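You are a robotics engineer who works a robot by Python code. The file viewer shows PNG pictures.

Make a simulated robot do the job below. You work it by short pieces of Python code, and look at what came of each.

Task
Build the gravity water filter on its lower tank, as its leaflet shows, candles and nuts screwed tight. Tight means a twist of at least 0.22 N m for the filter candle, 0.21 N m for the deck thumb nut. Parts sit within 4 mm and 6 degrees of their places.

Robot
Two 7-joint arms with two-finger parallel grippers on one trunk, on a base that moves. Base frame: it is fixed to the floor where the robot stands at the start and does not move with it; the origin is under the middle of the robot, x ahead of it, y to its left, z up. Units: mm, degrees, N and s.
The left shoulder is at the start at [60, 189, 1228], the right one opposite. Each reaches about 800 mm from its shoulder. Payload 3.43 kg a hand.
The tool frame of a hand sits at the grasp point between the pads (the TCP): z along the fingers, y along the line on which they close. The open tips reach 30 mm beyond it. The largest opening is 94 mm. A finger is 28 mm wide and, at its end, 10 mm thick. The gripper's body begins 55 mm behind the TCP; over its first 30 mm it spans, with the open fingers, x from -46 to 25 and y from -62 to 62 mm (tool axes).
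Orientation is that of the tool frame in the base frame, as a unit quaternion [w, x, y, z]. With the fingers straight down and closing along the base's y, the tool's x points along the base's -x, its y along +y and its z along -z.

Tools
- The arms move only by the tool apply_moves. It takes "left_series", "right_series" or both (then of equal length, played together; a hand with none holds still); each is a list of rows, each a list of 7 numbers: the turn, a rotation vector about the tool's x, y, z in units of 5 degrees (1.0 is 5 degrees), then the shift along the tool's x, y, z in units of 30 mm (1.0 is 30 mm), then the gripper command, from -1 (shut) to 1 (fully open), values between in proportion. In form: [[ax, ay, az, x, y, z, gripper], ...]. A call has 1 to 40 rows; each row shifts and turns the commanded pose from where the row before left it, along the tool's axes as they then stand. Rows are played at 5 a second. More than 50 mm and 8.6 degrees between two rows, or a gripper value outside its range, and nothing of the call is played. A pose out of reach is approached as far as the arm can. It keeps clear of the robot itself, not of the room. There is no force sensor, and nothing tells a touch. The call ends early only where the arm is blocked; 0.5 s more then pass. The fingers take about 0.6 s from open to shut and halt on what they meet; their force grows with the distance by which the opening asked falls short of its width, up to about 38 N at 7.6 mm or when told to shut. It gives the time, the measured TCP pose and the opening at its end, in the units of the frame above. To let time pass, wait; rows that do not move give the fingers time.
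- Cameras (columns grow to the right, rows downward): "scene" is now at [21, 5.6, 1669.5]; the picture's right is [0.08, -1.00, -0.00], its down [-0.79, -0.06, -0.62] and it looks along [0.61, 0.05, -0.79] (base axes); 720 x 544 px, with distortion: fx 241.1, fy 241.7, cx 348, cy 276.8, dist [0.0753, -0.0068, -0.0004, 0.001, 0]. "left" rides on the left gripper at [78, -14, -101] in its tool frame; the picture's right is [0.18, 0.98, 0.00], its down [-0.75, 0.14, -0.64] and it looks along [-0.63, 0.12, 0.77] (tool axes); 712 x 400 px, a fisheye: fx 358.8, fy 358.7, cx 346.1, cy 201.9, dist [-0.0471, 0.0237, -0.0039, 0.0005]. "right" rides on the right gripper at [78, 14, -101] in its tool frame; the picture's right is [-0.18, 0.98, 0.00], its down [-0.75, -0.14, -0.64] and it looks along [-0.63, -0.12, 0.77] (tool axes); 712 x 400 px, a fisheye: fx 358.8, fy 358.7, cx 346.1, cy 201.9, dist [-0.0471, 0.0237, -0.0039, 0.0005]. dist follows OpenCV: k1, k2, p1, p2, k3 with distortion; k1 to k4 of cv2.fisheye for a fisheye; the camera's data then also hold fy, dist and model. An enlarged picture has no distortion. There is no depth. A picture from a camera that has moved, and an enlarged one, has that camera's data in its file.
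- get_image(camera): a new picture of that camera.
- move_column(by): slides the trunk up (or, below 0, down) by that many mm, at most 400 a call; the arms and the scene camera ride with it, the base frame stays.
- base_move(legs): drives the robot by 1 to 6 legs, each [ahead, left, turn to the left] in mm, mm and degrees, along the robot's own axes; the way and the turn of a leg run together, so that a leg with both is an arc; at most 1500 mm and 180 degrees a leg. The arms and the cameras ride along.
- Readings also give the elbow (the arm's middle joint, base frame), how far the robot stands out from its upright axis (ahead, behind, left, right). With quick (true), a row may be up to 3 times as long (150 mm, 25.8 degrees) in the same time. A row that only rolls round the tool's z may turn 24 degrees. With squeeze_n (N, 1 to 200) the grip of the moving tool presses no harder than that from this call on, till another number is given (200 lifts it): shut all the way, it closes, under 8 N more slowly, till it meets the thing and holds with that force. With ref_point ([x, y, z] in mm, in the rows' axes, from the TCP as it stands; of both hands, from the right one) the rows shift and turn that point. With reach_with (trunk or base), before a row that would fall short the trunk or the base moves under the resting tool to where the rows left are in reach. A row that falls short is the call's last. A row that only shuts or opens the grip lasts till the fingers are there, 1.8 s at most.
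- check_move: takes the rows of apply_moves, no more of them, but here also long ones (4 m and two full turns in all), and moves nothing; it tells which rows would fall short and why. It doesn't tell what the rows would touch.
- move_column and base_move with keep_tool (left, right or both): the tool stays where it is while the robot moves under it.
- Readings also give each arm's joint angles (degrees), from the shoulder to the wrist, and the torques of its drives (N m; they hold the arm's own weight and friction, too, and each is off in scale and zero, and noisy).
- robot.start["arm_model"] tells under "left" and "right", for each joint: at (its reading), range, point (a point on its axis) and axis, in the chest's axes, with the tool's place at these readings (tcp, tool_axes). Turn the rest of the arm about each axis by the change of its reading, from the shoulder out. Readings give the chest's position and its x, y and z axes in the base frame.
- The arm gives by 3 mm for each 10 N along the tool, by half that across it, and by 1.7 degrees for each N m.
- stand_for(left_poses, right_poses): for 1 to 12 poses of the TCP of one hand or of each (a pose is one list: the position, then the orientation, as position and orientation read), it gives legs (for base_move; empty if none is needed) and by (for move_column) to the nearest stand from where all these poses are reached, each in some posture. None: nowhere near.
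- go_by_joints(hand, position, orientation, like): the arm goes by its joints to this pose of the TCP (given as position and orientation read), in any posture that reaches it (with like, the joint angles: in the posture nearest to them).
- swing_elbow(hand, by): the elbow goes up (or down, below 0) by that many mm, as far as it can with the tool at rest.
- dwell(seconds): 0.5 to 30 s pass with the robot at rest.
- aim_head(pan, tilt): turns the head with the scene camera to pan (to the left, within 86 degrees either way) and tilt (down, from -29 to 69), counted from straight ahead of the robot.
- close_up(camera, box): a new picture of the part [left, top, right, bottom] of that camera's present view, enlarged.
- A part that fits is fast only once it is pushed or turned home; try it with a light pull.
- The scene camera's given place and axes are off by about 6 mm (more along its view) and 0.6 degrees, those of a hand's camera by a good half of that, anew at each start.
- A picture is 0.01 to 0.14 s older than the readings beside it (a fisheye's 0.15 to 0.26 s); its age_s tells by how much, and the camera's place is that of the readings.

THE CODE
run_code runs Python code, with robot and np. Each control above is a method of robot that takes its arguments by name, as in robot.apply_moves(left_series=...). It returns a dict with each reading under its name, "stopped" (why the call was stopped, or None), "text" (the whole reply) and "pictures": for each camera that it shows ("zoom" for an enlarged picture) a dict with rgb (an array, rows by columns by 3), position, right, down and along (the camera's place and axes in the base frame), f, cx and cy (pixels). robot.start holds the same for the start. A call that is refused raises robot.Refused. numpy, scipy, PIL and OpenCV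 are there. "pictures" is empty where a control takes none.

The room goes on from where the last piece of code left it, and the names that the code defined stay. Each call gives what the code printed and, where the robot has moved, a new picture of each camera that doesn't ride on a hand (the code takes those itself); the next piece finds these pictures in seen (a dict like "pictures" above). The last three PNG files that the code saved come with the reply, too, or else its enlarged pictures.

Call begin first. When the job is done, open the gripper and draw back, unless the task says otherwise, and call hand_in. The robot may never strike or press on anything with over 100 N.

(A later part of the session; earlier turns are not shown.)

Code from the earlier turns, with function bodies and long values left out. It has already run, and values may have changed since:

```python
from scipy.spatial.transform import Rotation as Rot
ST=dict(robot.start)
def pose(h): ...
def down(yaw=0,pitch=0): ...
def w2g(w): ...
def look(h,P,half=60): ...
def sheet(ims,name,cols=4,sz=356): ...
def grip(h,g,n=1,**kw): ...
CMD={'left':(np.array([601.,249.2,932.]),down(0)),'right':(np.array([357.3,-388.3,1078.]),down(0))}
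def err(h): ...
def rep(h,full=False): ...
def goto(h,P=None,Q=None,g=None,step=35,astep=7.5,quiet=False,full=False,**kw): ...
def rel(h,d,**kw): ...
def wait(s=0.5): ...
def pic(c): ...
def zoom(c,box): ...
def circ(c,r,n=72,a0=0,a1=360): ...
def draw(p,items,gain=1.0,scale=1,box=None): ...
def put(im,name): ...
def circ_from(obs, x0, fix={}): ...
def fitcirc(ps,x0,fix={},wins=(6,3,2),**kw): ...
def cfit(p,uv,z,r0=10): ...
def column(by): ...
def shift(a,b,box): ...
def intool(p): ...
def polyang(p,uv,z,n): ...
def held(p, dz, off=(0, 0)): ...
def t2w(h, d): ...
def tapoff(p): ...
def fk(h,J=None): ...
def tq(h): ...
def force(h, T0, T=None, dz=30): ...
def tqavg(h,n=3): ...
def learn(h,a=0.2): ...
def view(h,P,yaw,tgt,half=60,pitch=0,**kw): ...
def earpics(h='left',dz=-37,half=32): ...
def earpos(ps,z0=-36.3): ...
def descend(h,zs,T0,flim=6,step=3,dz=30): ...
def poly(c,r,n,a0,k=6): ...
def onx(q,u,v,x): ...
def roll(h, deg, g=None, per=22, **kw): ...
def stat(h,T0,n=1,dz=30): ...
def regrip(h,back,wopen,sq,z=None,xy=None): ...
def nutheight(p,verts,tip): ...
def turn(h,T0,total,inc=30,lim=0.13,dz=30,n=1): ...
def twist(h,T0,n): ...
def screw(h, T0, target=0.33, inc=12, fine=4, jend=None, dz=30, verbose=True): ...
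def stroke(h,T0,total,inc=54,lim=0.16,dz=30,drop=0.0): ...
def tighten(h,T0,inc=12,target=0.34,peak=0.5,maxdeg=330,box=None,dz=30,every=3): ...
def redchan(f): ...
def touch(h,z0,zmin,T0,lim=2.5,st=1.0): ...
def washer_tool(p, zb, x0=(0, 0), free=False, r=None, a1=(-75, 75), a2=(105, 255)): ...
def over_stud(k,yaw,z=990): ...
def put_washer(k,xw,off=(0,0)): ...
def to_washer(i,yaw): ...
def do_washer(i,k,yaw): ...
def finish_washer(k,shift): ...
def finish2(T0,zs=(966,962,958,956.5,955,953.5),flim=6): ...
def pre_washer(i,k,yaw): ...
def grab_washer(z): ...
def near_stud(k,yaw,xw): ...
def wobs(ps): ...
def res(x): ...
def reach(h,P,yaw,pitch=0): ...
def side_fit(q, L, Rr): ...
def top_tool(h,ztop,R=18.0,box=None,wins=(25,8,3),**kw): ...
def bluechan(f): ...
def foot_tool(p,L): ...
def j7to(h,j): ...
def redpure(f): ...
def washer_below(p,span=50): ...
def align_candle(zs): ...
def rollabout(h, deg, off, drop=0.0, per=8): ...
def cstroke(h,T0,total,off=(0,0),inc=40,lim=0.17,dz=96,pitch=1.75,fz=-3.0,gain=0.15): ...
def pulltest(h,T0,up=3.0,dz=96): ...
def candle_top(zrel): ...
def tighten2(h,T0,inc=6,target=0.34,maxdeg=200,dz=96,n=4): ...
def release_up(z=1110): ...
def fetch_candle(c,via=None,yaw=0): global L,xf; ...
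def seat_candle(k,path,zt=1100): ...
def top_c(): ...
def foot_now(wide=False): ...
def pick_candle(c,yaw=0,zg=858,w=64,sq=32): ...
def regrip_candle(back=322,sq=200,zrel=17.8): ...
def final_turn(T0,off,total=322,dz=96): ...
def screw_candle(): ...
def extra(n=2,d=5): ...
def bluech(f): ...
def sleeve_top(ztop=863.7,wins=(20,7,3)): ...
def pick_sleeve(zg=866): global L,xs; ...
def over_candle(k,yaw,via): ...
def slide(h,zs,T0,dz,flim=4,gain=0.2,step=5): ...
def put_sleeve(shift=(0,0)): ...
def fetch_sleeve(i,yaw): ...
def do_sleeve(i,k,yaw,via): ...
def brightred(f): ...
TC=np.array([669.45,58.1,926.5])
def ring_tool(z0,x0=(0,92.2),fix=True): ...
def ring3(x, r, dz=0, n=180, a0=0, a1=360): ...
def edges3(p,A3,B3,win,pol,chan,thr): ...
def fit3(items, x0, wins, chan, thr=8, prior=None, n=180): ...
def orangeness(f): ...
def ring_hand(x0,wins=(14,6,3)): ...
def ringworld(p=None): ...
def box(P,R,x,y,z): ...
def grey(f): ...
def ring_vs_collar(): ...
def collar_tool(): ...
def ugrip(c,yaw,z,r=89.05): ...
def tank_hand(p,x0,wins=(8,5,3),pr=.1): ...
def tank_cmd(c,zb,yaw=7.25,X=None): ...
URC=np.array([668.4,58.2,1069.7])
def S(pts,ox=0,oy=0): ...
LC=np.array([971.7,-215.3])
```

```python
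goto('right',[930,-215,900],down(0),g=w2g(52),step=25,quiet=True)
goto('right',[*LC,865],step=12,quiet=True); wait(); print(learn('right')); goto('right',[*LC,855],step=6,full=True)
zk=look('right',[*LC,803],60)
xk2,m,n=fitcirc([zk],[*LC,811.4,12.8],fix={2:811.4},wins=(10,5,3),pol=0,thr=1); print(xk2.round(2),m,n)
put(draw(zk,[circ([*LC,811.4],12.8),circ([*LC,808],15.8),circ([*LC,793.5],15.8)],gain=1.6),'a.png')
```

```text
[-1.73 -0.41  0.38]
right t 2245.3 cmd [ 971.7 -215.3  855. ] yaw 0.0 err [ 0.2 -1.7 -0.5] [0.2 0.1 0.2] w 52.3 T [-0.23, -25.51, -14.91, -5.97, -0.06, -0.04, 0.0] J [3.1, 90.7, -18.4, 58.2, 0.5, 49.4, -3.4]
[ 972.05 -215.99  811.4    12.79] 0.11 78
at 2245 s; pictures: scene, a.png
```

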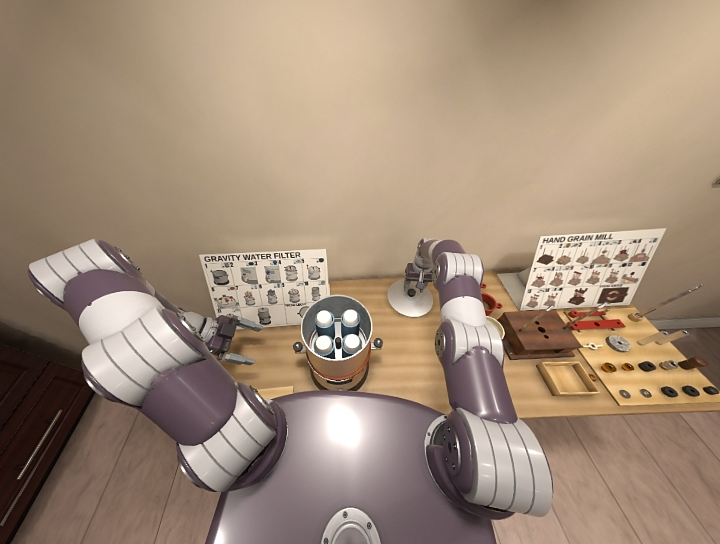

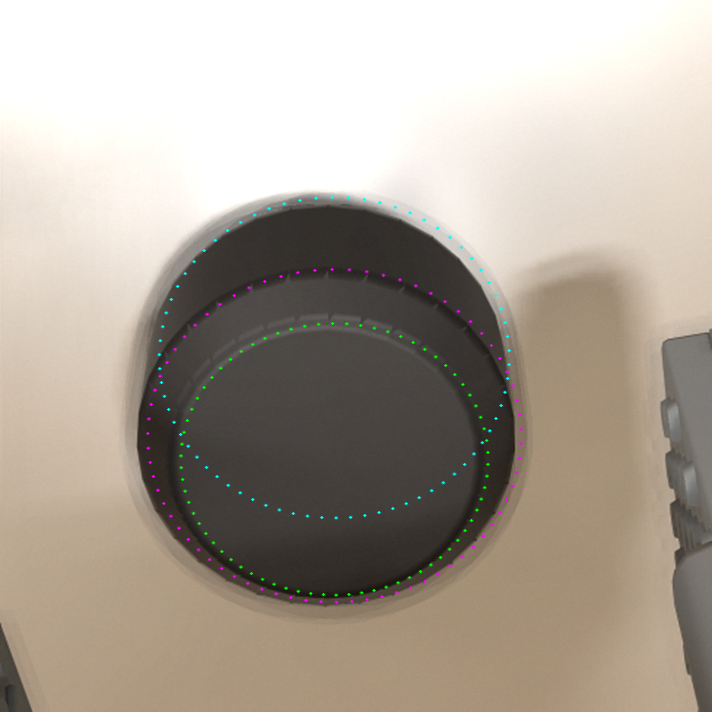

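```python
goto('right',[972.0,-215.4,845],step=5,quiet=True); T0=tqavg('right',3)
ok=descend('right',[833,824,819,816],T0,flim=4,step=5)
if ok:
    grip('right',w2g(38)); T00=tqavg('right',2)
    grip('right',-1,squeeze_n=20); wait(); grip('right',-1,squeeze_n=200); wait(); print('w',ST['right_gripper_width'],force('right',T00,tqavg('right',2)).round(1))
    zg=pose('right')[0]; print(zg)
    pA=pic('right')
    for z in (820,828,840):
        P=CMD['right'][0].copy(); P[2]=z; goto('right',P,step=4,quiet=True); T=tqavg('right',2)
        print(z,force('right',T00,T,0).round(1),*[e.round(1) for e in err('right')],ST['right_gripper_width'])
    pB=pic('right'); sheet([pA,pB],'a.png',2,712)
```

```text
z 833.0 F [ 0.2 -0.  -0.2] T7 -0.01 err [-1.2 -0.6  1.3] [0.2 0.1 0.2] w 52.3
z 824.0 F [-0.   0.   0.2] T7 -0.02 err [-1.5 -0.1 -0.4] [0.2 0.1 0.2] w 52.3
z 819.0 F [ 0.  -0.1  0.2] T7 0.02 err [-1.  -0.4 -0.1] [0.2 0.1 0.2] w 52.3
z 816.0 F [ 0.1  0.  -0.2] T7 -0.03 err [-0.6  0.9 -1. ] [0.2 0.1 0.2] w 52.3
w 31.0 [ 0.3 -0.2  0.5]
[ 972.7 -216.7  815.3]
820 [ 0.  -0.1  3.6] [ 0.6  1.3 -0.7] [ 0.1 -0.  -0. ] 31.0
828 [ 0.2 -0.   3.4] [-0.8 -0.4 -0.9] [ 0.1 -0.  -0. ] 31.0
840 [-0.   0.   3.4] [-0.8 -0.7 -0.1] [ 0.1 -0.  -0. ] 31.0
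at 2263 s; pictures: scene, a.png
```

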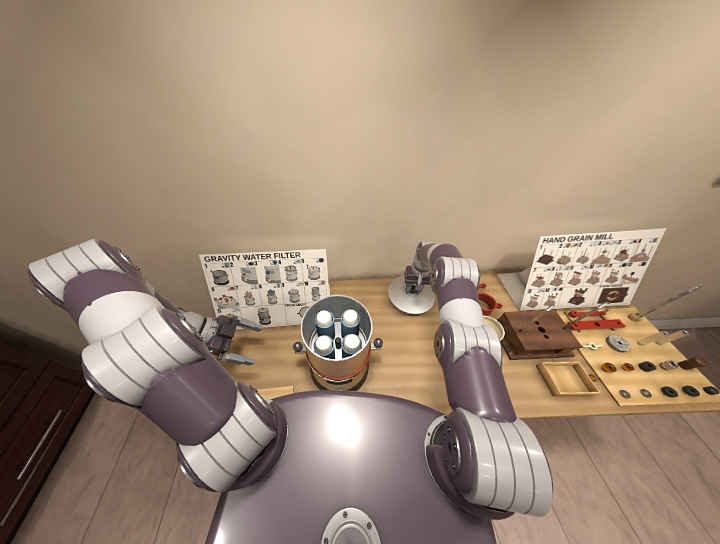

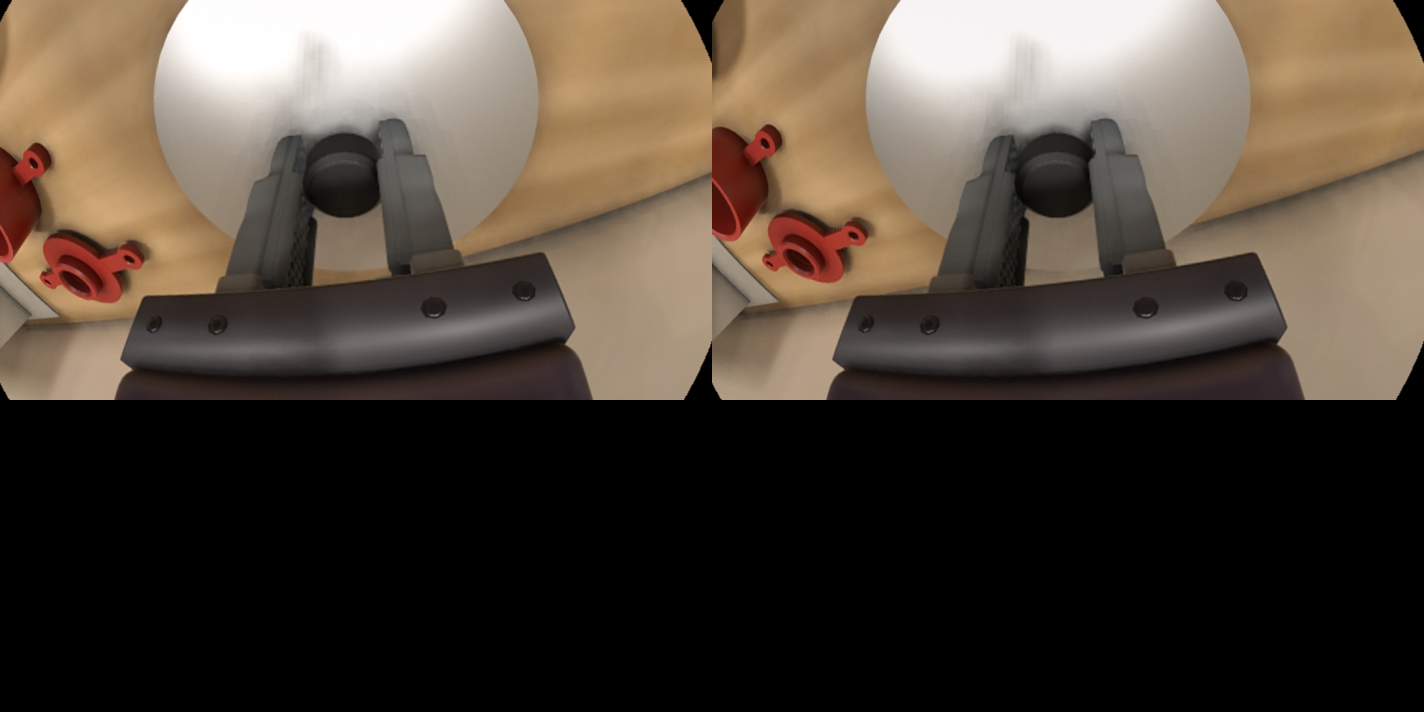

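```python
goto('right',[950,-215,890],step=15,quiet=True)
goto('right',[820,-200,960],step=20,quiet=True)
column(110)
goto('right',[770,-170,1160],down(7.25),step=20,full=True); wait()
print(learn('right'))
def lid_hand(x0,wins=(5,3,2)):
    p=pic('right'); q=intool(p)
    it=[(q,95.3,0,-1,35,120),(q,95.3,0,-1,235,325),(q,95.3,0,-1,-8,10)]
    return fit3(it,x0,wins,bluechan,thr=3,prior=np.array([.01,.01,.3,.3,.3])),q
(XL,m,n),q=lid_hand([0,0,-44.5,0,0]); print(XL.round(2),m,n)
goto('right',[*URC[:2],1160],step=15,full=True); wait()
sl=look('left',[*URC[:2],1085],100)
put(draw(q,[ring3(XL,95.3,0,120,0,360)],gain=1.0,scale=2),'b.png'); put(draw(sl,[circ(URC,90.7)],gain=1.3),'a.png')
```

```text
[] [-877.0, 113.0]
left [ 0.21 -0.67 -0.32]
right [-2.08 -2.38 -1.11]
right t 2270.4 cmd [ 770. -170. 1160.] yaw 7.3 err [-0.1 -3.8 -0.5] [0.1 0.2 0.1] w 31.0 T [-0.05, -15.32, -11.07, -5.77, -0.04, 0.08, -0.01] J [-2.4, 31.0, -9.5, 125.7, 0.2, 32.8, -5.2]
[ 0.86 -2.47  0.91]
[ -1.67  -0.25 -44.15   0.02  -0.17] 0.24 225
right t 2274.8 cmd [ 668.4   58.2 1160. ] yaw 7.3 err [ 0.1 -0.5 -0.8] [0.1 0.1 0.1] w 31.0 T [-0.47, -14.95, -10.64, -5.74, -0.03, -0.05, 0.01] J [-44.7, 29.4, -6.6, 124.6, 0.3, 32.5, 37.1]
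at 2275 s; pictures: scene, b.png, a.png
```

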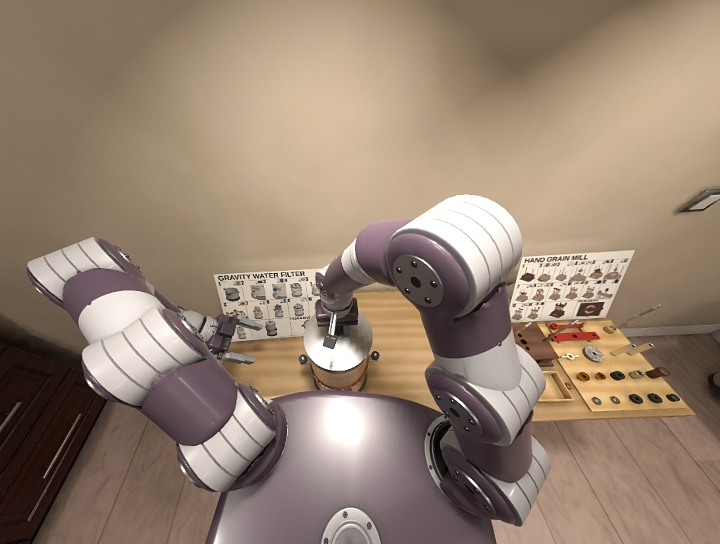

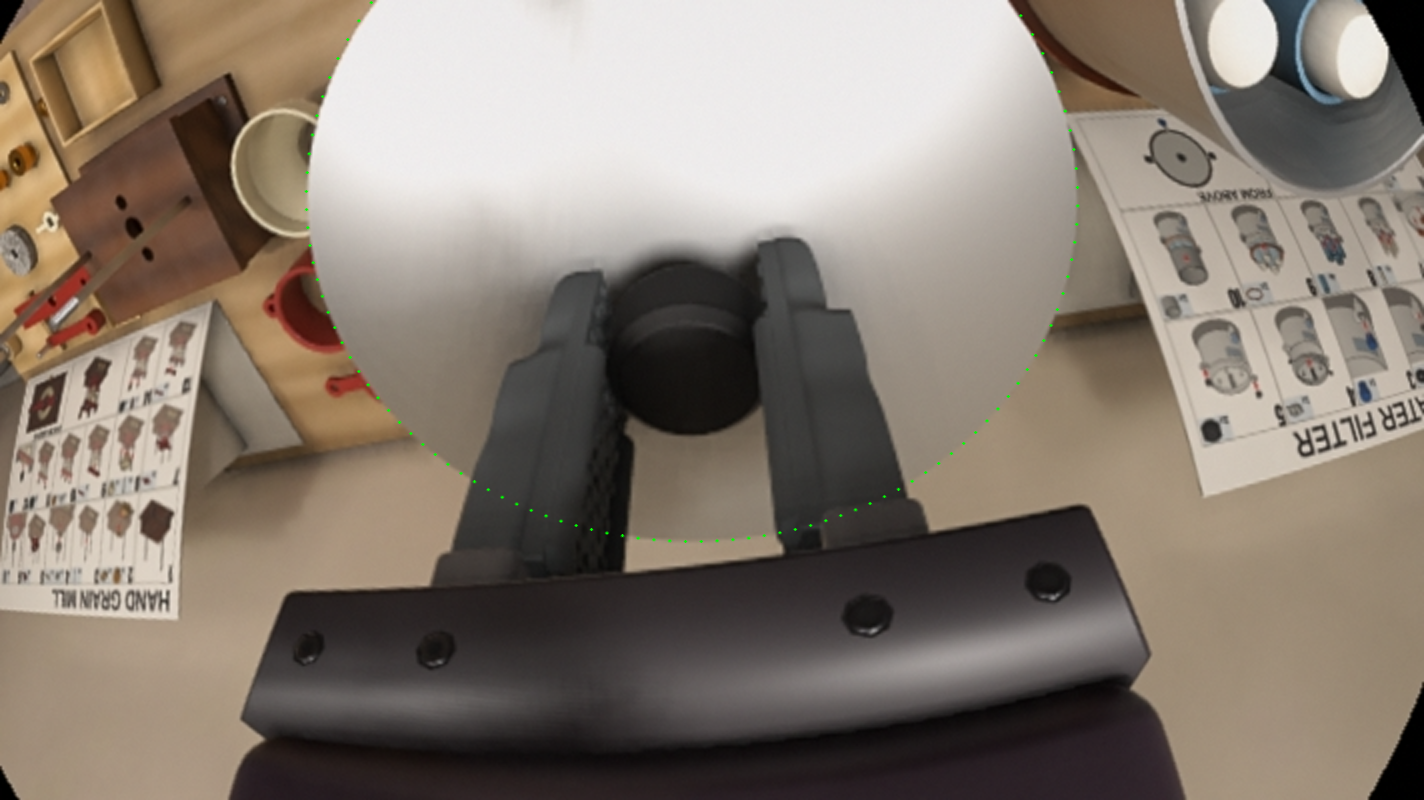

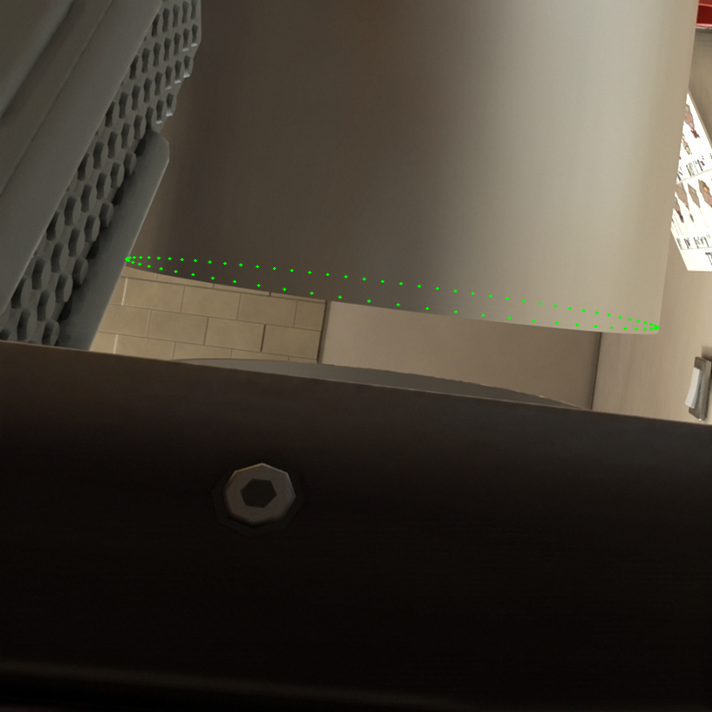

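```python
for P,yaw,pt in [([650,350,1080],-80,-40),([640,350,1090],-78,-45),([640,350,1080],-75,-45),([650,340,1100],-80,-35)]:
    print(P,yaw,pt,reach('left',P,yaw,pt)[:140])
goto('left',[640,350,1085],down(-78,-42),quiet=True); wait(); print(learn('left'),ST['left_joint angles'])
PL=URC[:2]-(Rot.from_euler('z',7.25,degrees=True).as_matrix()@XL[:3])[:2]; print(PL)
goto('right',[*PL,1134],step=6); wait()
sl=look('left',[*URC[:2],1075],105); sc=zoom('scene',[295,300,385,390])
put(draw(sl,[circ(URC,90.7)],gain=1.3),'a.png'); put(sc['rgb'],'b.png')
```

```text
[650, 350, 1080] -80 -40 every row is in reach
[640, 350, 1090] -78 -45 every row is in reach
[640, 350, 1080] -75 -45 every row is in reach
[650, 340, 1100] -80 -35 every row is in reach
[1.34 0.04 0.09] [57.0, 32.9, 26.0, 104.6, 35.6, 54.6, -166.2]
[670.02  58.66]
right t 2277.8 cmd [ 670.    58.7 1134. ] yaw 7.3 err [-0.2 -1.7 -0.7] [-0.   0.1  0.1] w 31.0 T [-0.41, -17.03, -11.09, -4.8, -0.07, 0.01, -0.01]
at 2278 s; pictures: scene, a.png, b.png
```

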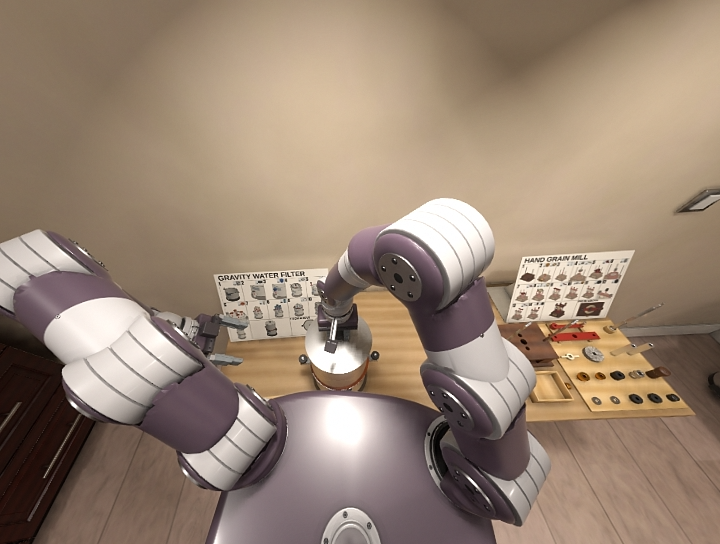

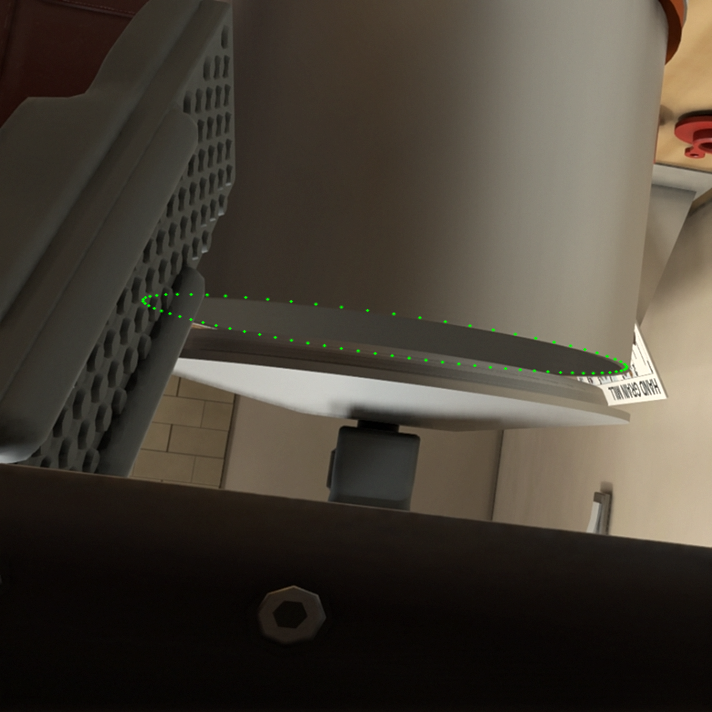

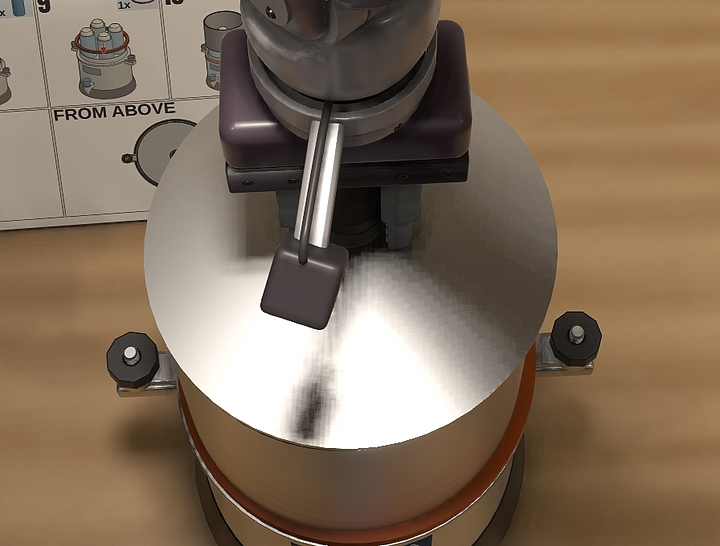

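```python
goto('right',[PL[0],PL[1]+0.5,1131],step=3,quiet=True); T0=tqavg('right',3)
hit,T1=slide('right',[1128,1126,1124,1122,1120,1118.5,1117,1115.5,1114,1112.5],T0,55,flim=4,gain=0.15,step=3)
print(hit); rep('right')
sl=look('left',[*URC[:2],1075],105); sz=look('left',[URC[0]+88,URC[1]+15,1072],35)
sheet([draw(sl,[],gain=1.4),draw(sz,[],gain=1.4)],'a.png',2,712)
```

```text
[(1128.0, [0.2, 0.1, -0.6], 1128.3), (1126.0, [0.1, -0.1, -0.0], 1126.8), (1124.0, [-0.0, 0.1, 0.2], 1122.8), (1122.0, [-0.0, 0.1, -0.1], 1122.6), (1120.0, [-0.2, -0.1, 0.5], 1118.6), (1118.5, [-0.2, -0.0, 0.1], 1117.8), (1117.0, [-0.2, -0.1, -0.9], 1116.8), (1115.5, [0.1, 0.4, -5.3], 1116.7)]
True
right t 2288.8 cmd [ 670.    59.2 1115.5] yaw 7.3 err [-1.4 -0.5  1.2] [0.1 0.1 0.2] w 31.0 T [-0.28, -14.76, -9.81, -4.38, -0.04, -0.06, 0.03]
at 2289 s; pictures: scene, a.png
```

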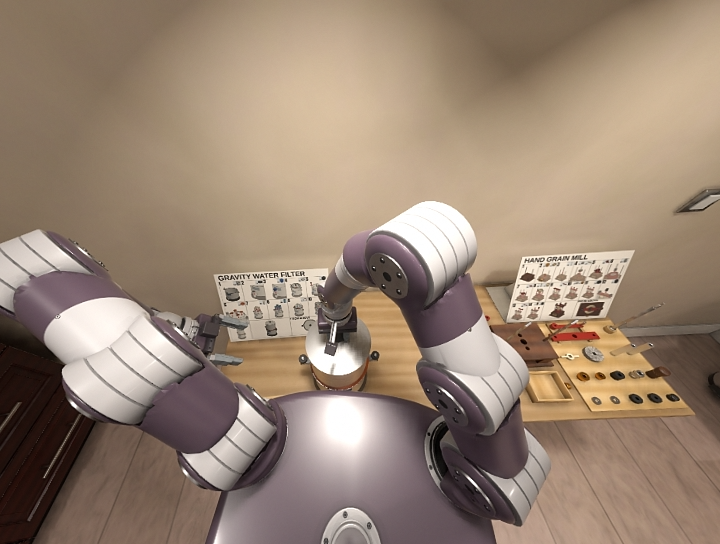

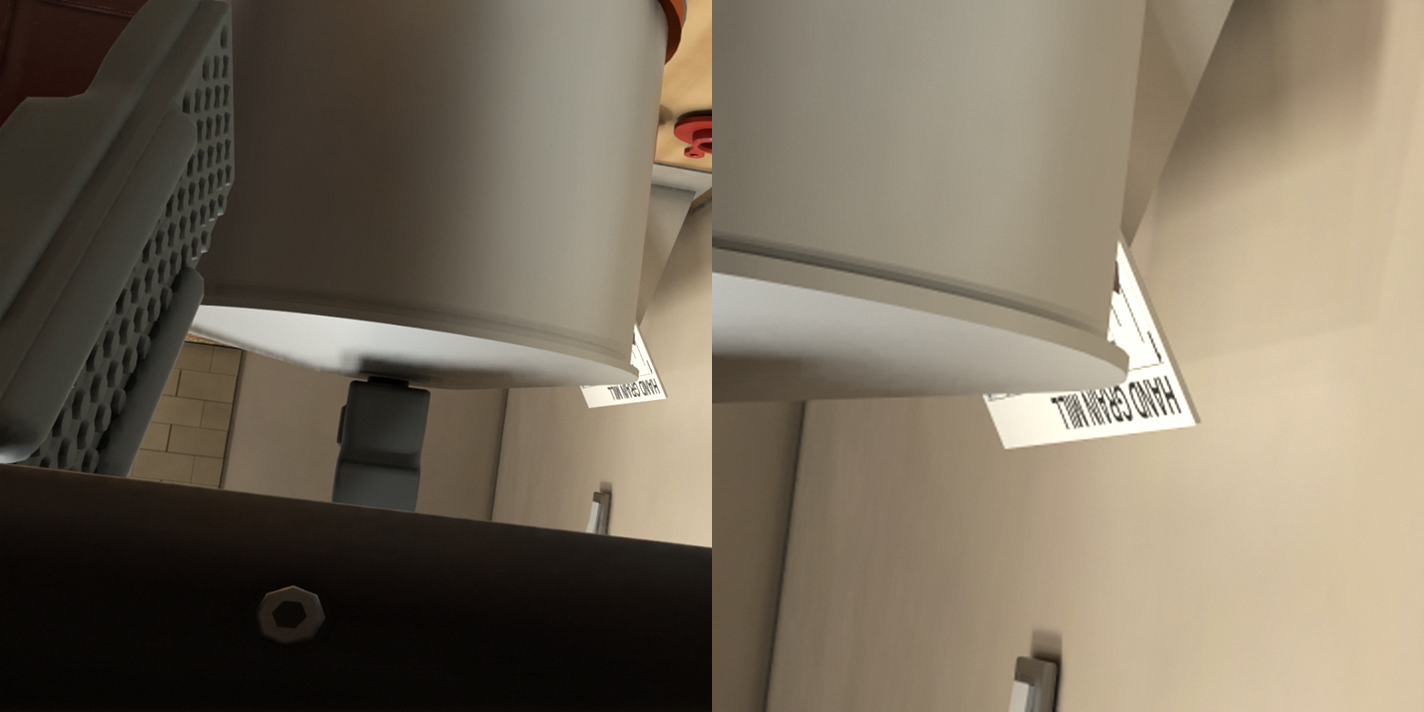

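```python
descend('right',[1114.3],T1,flim=12,dz=55)
rel('right',[0,0,1.2],quiet=True)
grip('right',w2g(38)); grip('right',w2g(60)); wait()
rel('right',[0,0,25],step=8,quiet=True); rel('right',[0,0,65],step=20,g=1)
tg=[*TC[:2],1072]
W1=view('right',[600,20,1225],15,tg,150)
W2=view('right',[640,-60,1210],60,tg,150)
W3=view('right',[700,-70,1200],95,tg,150)
xl2,m,n=fitcirc([W1,W2,W3],[*URC[:2],1072.3,95.3],wins=(8,5,3),pol=0,thr=4); print('lid',xl2.round(2),m,n)
xt,m,n=fit3([(p,95.3,0,-1,0,360) for p in (W1,W2,W3)],[*xl2[:3],0,0],(4,3,2),bluechan,thr=3); print('tilt',xt.round(2),m,n)
sheet([draw(p,[circ(xl2[:3],xl2[3])],gain=1.1) for p in (W1,W2,W3)],'a.png',3,600)
```

```text
z 1114.3 F [  0.8   0.4 -10.4] T7 0.11 err [-1.5 -0.5  2.4] [0.1 0.1 0.2] w 31.0
right t 2294.3 cmd [ 670.    59.2 1205.5] yaw 7.3 err [-0.6  0.5  0.8] [-0.2 -0.3  0.2] w 94.2 T [-0.59, -13.14, -9.88, -5.96, -0.09, 0.07, 0.04]
right [ 600   20 1225] 15 e [ 0.9 -1.6 -0. ] J [-49.1, 10.1, -6.8, 137.2, -0.1, 39.4, 34.2]
right [ 640  -60 1210] 60 e [-1.7 -1.6 -0.4] J [-30.1, 7.7, -3.8, 141.3, 0.3, 34.8, -30.1]
right [ 700  -70 1200] 95 e [-1.2  0.5  0.1] J [-23.0, 15.9, -3.4, 131.2, 0.3, 36.0, -72.3]
lid [ 670.78   59.18 1070.92   95.78] 0.34 201
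tilt [ 670.07   58.66 1072.12    1.     -0.5 ] 0.49 229
at 2300 s; pictures: scene, a.png
```

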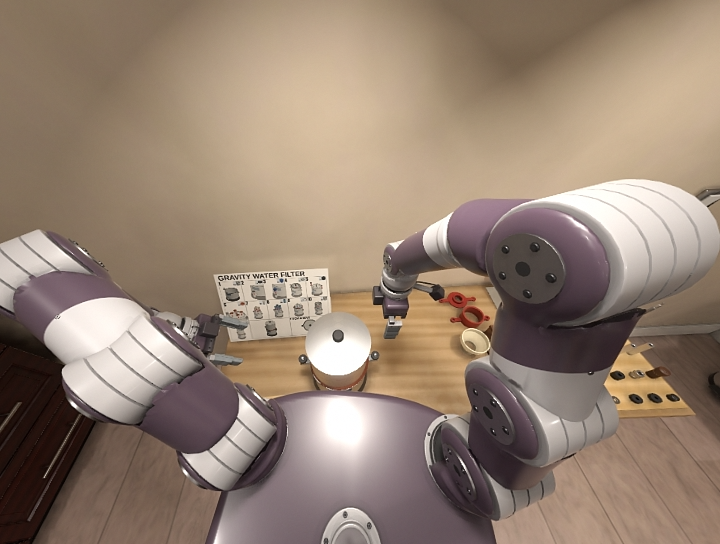

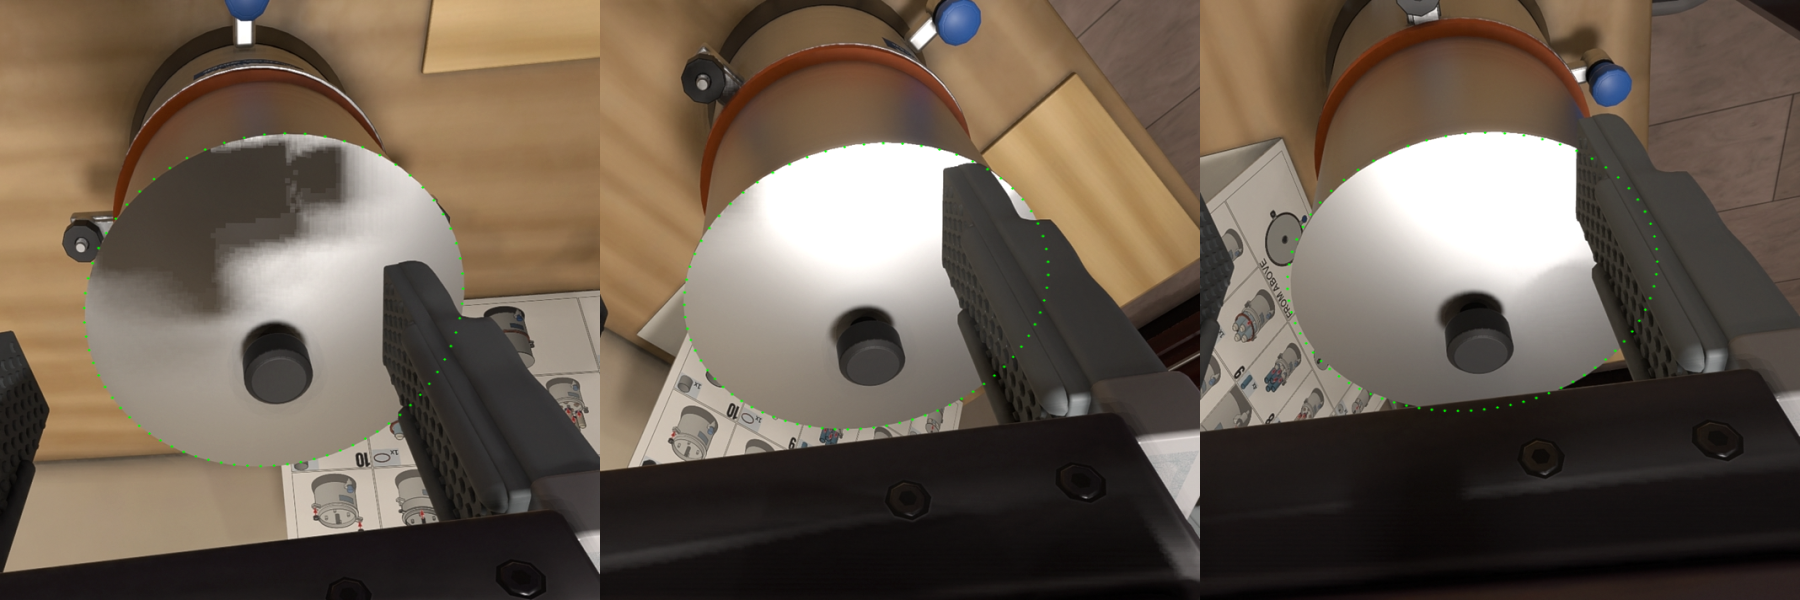

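```python
goto('right',[700,-200,1160],down(80),quiet=True)
print(reach('right',[660,-260,1080],78,-35))
X1=view('right',[660,-260,1085],78,[*TC[:2],990],150,pitch=-35)
X2=look('left',[*TC[:2],980],150)
sheet([np.rot90(draw(X1,[],gain=1.3),2),np.rot90(draw(X2,[],gain=1.3),2)],'a.png',2,800)
goto('right',[640,-300,1180],down(20),quiet=True,full=True)
goto('left',[620,380,1180],down(-30,0),quiet=True)
rep('right',True); rep('left',True)
s1=zoom('scene',[190,250,450,430]); s2=zoom('scene',[420,240,710,430])
sheet([s1,s2],'b.png',2,850)
put(robot.start['pictures']['scene']['rgb'],'c.png')
```

```text
every row is in reach
right [ 660 -260 1085] 78 e [ 0.7 -1.7 -0.2] J [41.4, 28.5, 21.8, 123.1, 53.2, 38.6, -170.8]
right t 2308.1 cmd [ 640. -300. 1180.] yaw 20.0 err [ 0.1 -2.6 -1.9] [-0.1  0.1  0.3] w 94.2 T [-0.34, -9.06, -8.03, -4.55, -0.09, 0.04, 0.0] J [27.4, 10.5, 0.4, 142.5, -0.2, 26.6, -47.5]
left t 2308.1 cmd [ 620.  380. 1180.] yaw -30.0 err [0.5 1.  0.2] [ 0.3 -0.1 -0.1] w 94.0 T [0.66, -6.07, -7.08, -3.74, 0.1, 0.24, -0.04] J [43.7, 5.9, 15.0, 127.9, -0.2, 30.9, -73.7]
at 2308 s; pictures: scene, a.png, b.png, c.png
```

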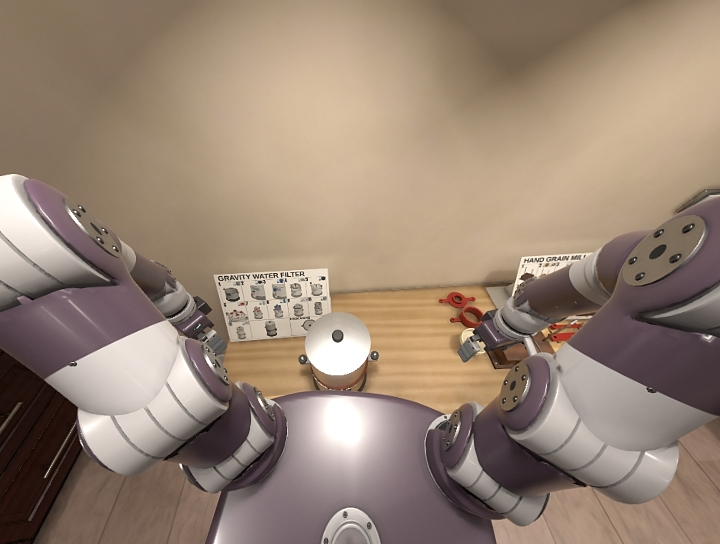

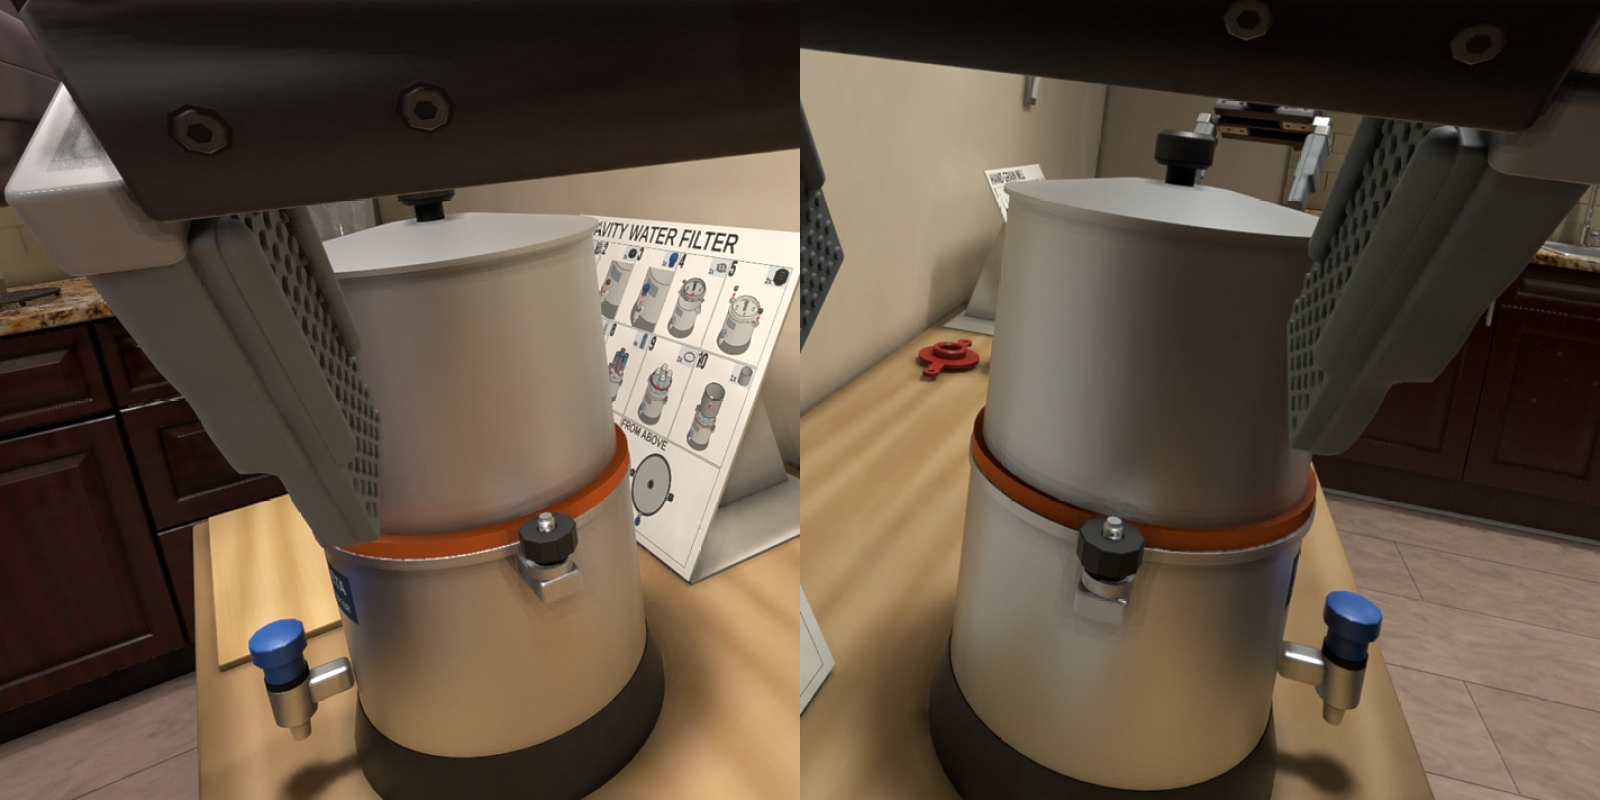

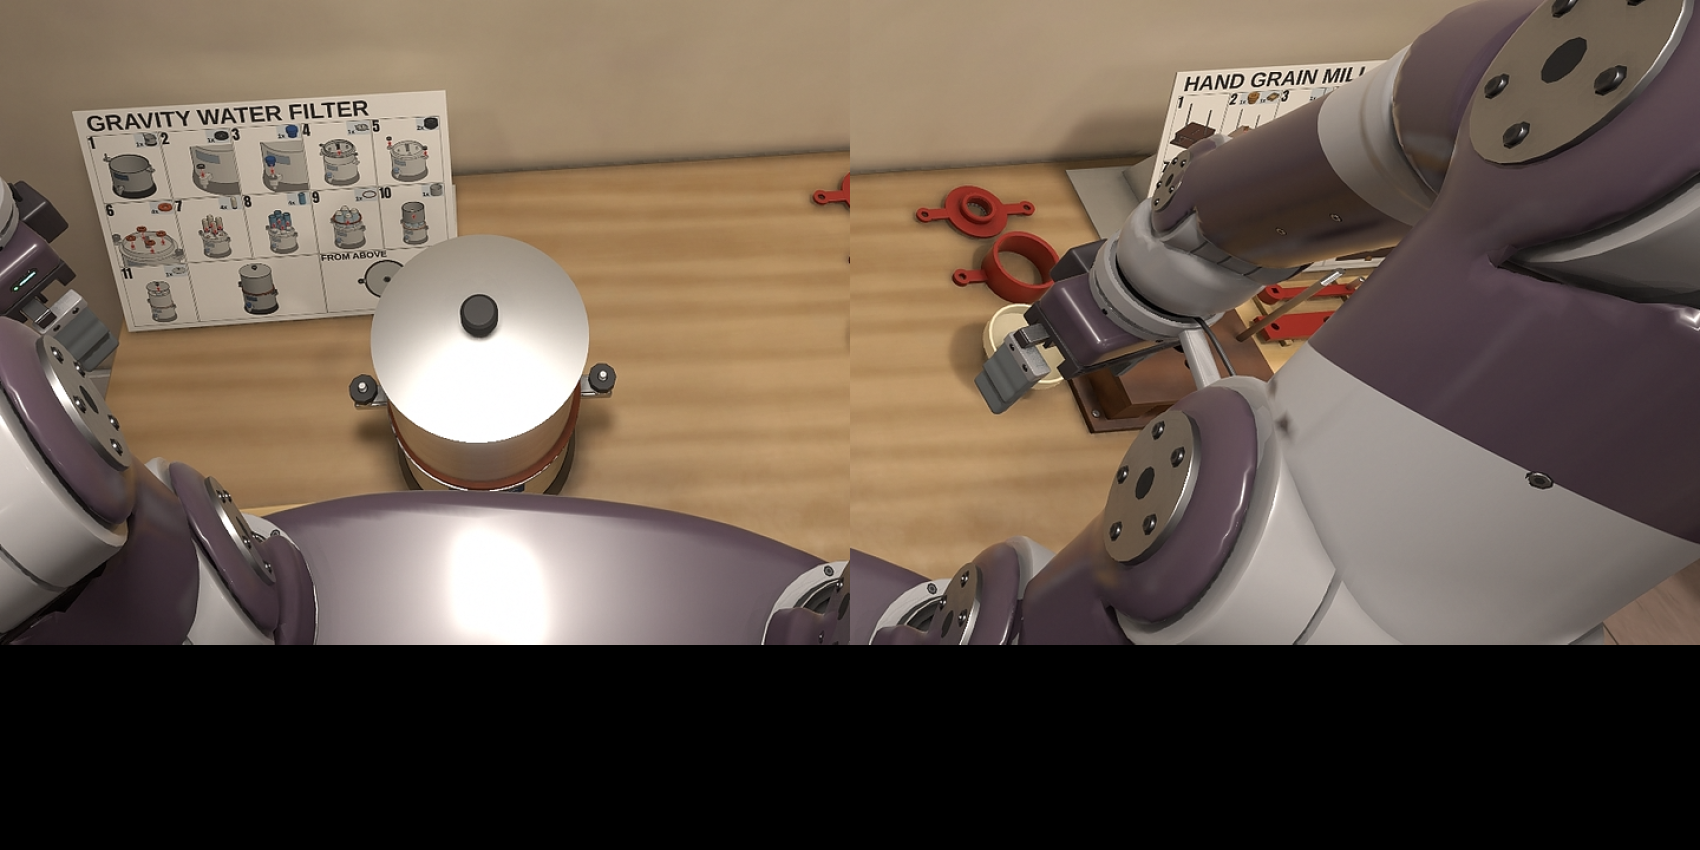

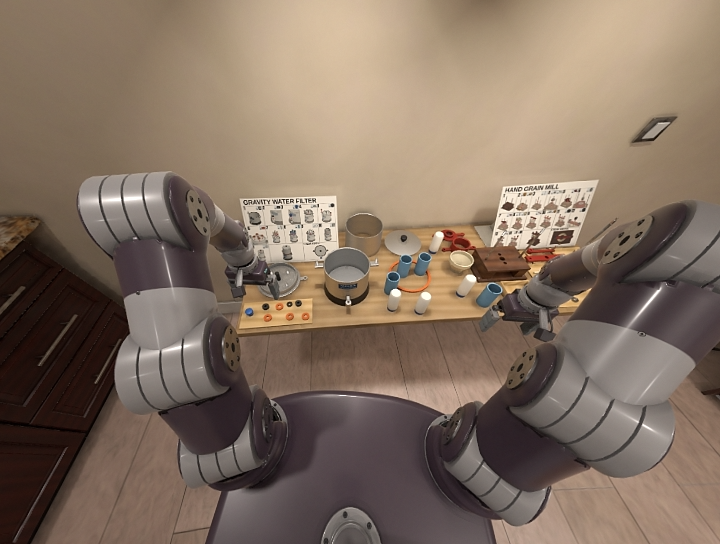

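Request:
hand_in()

```text
Handed in.
```

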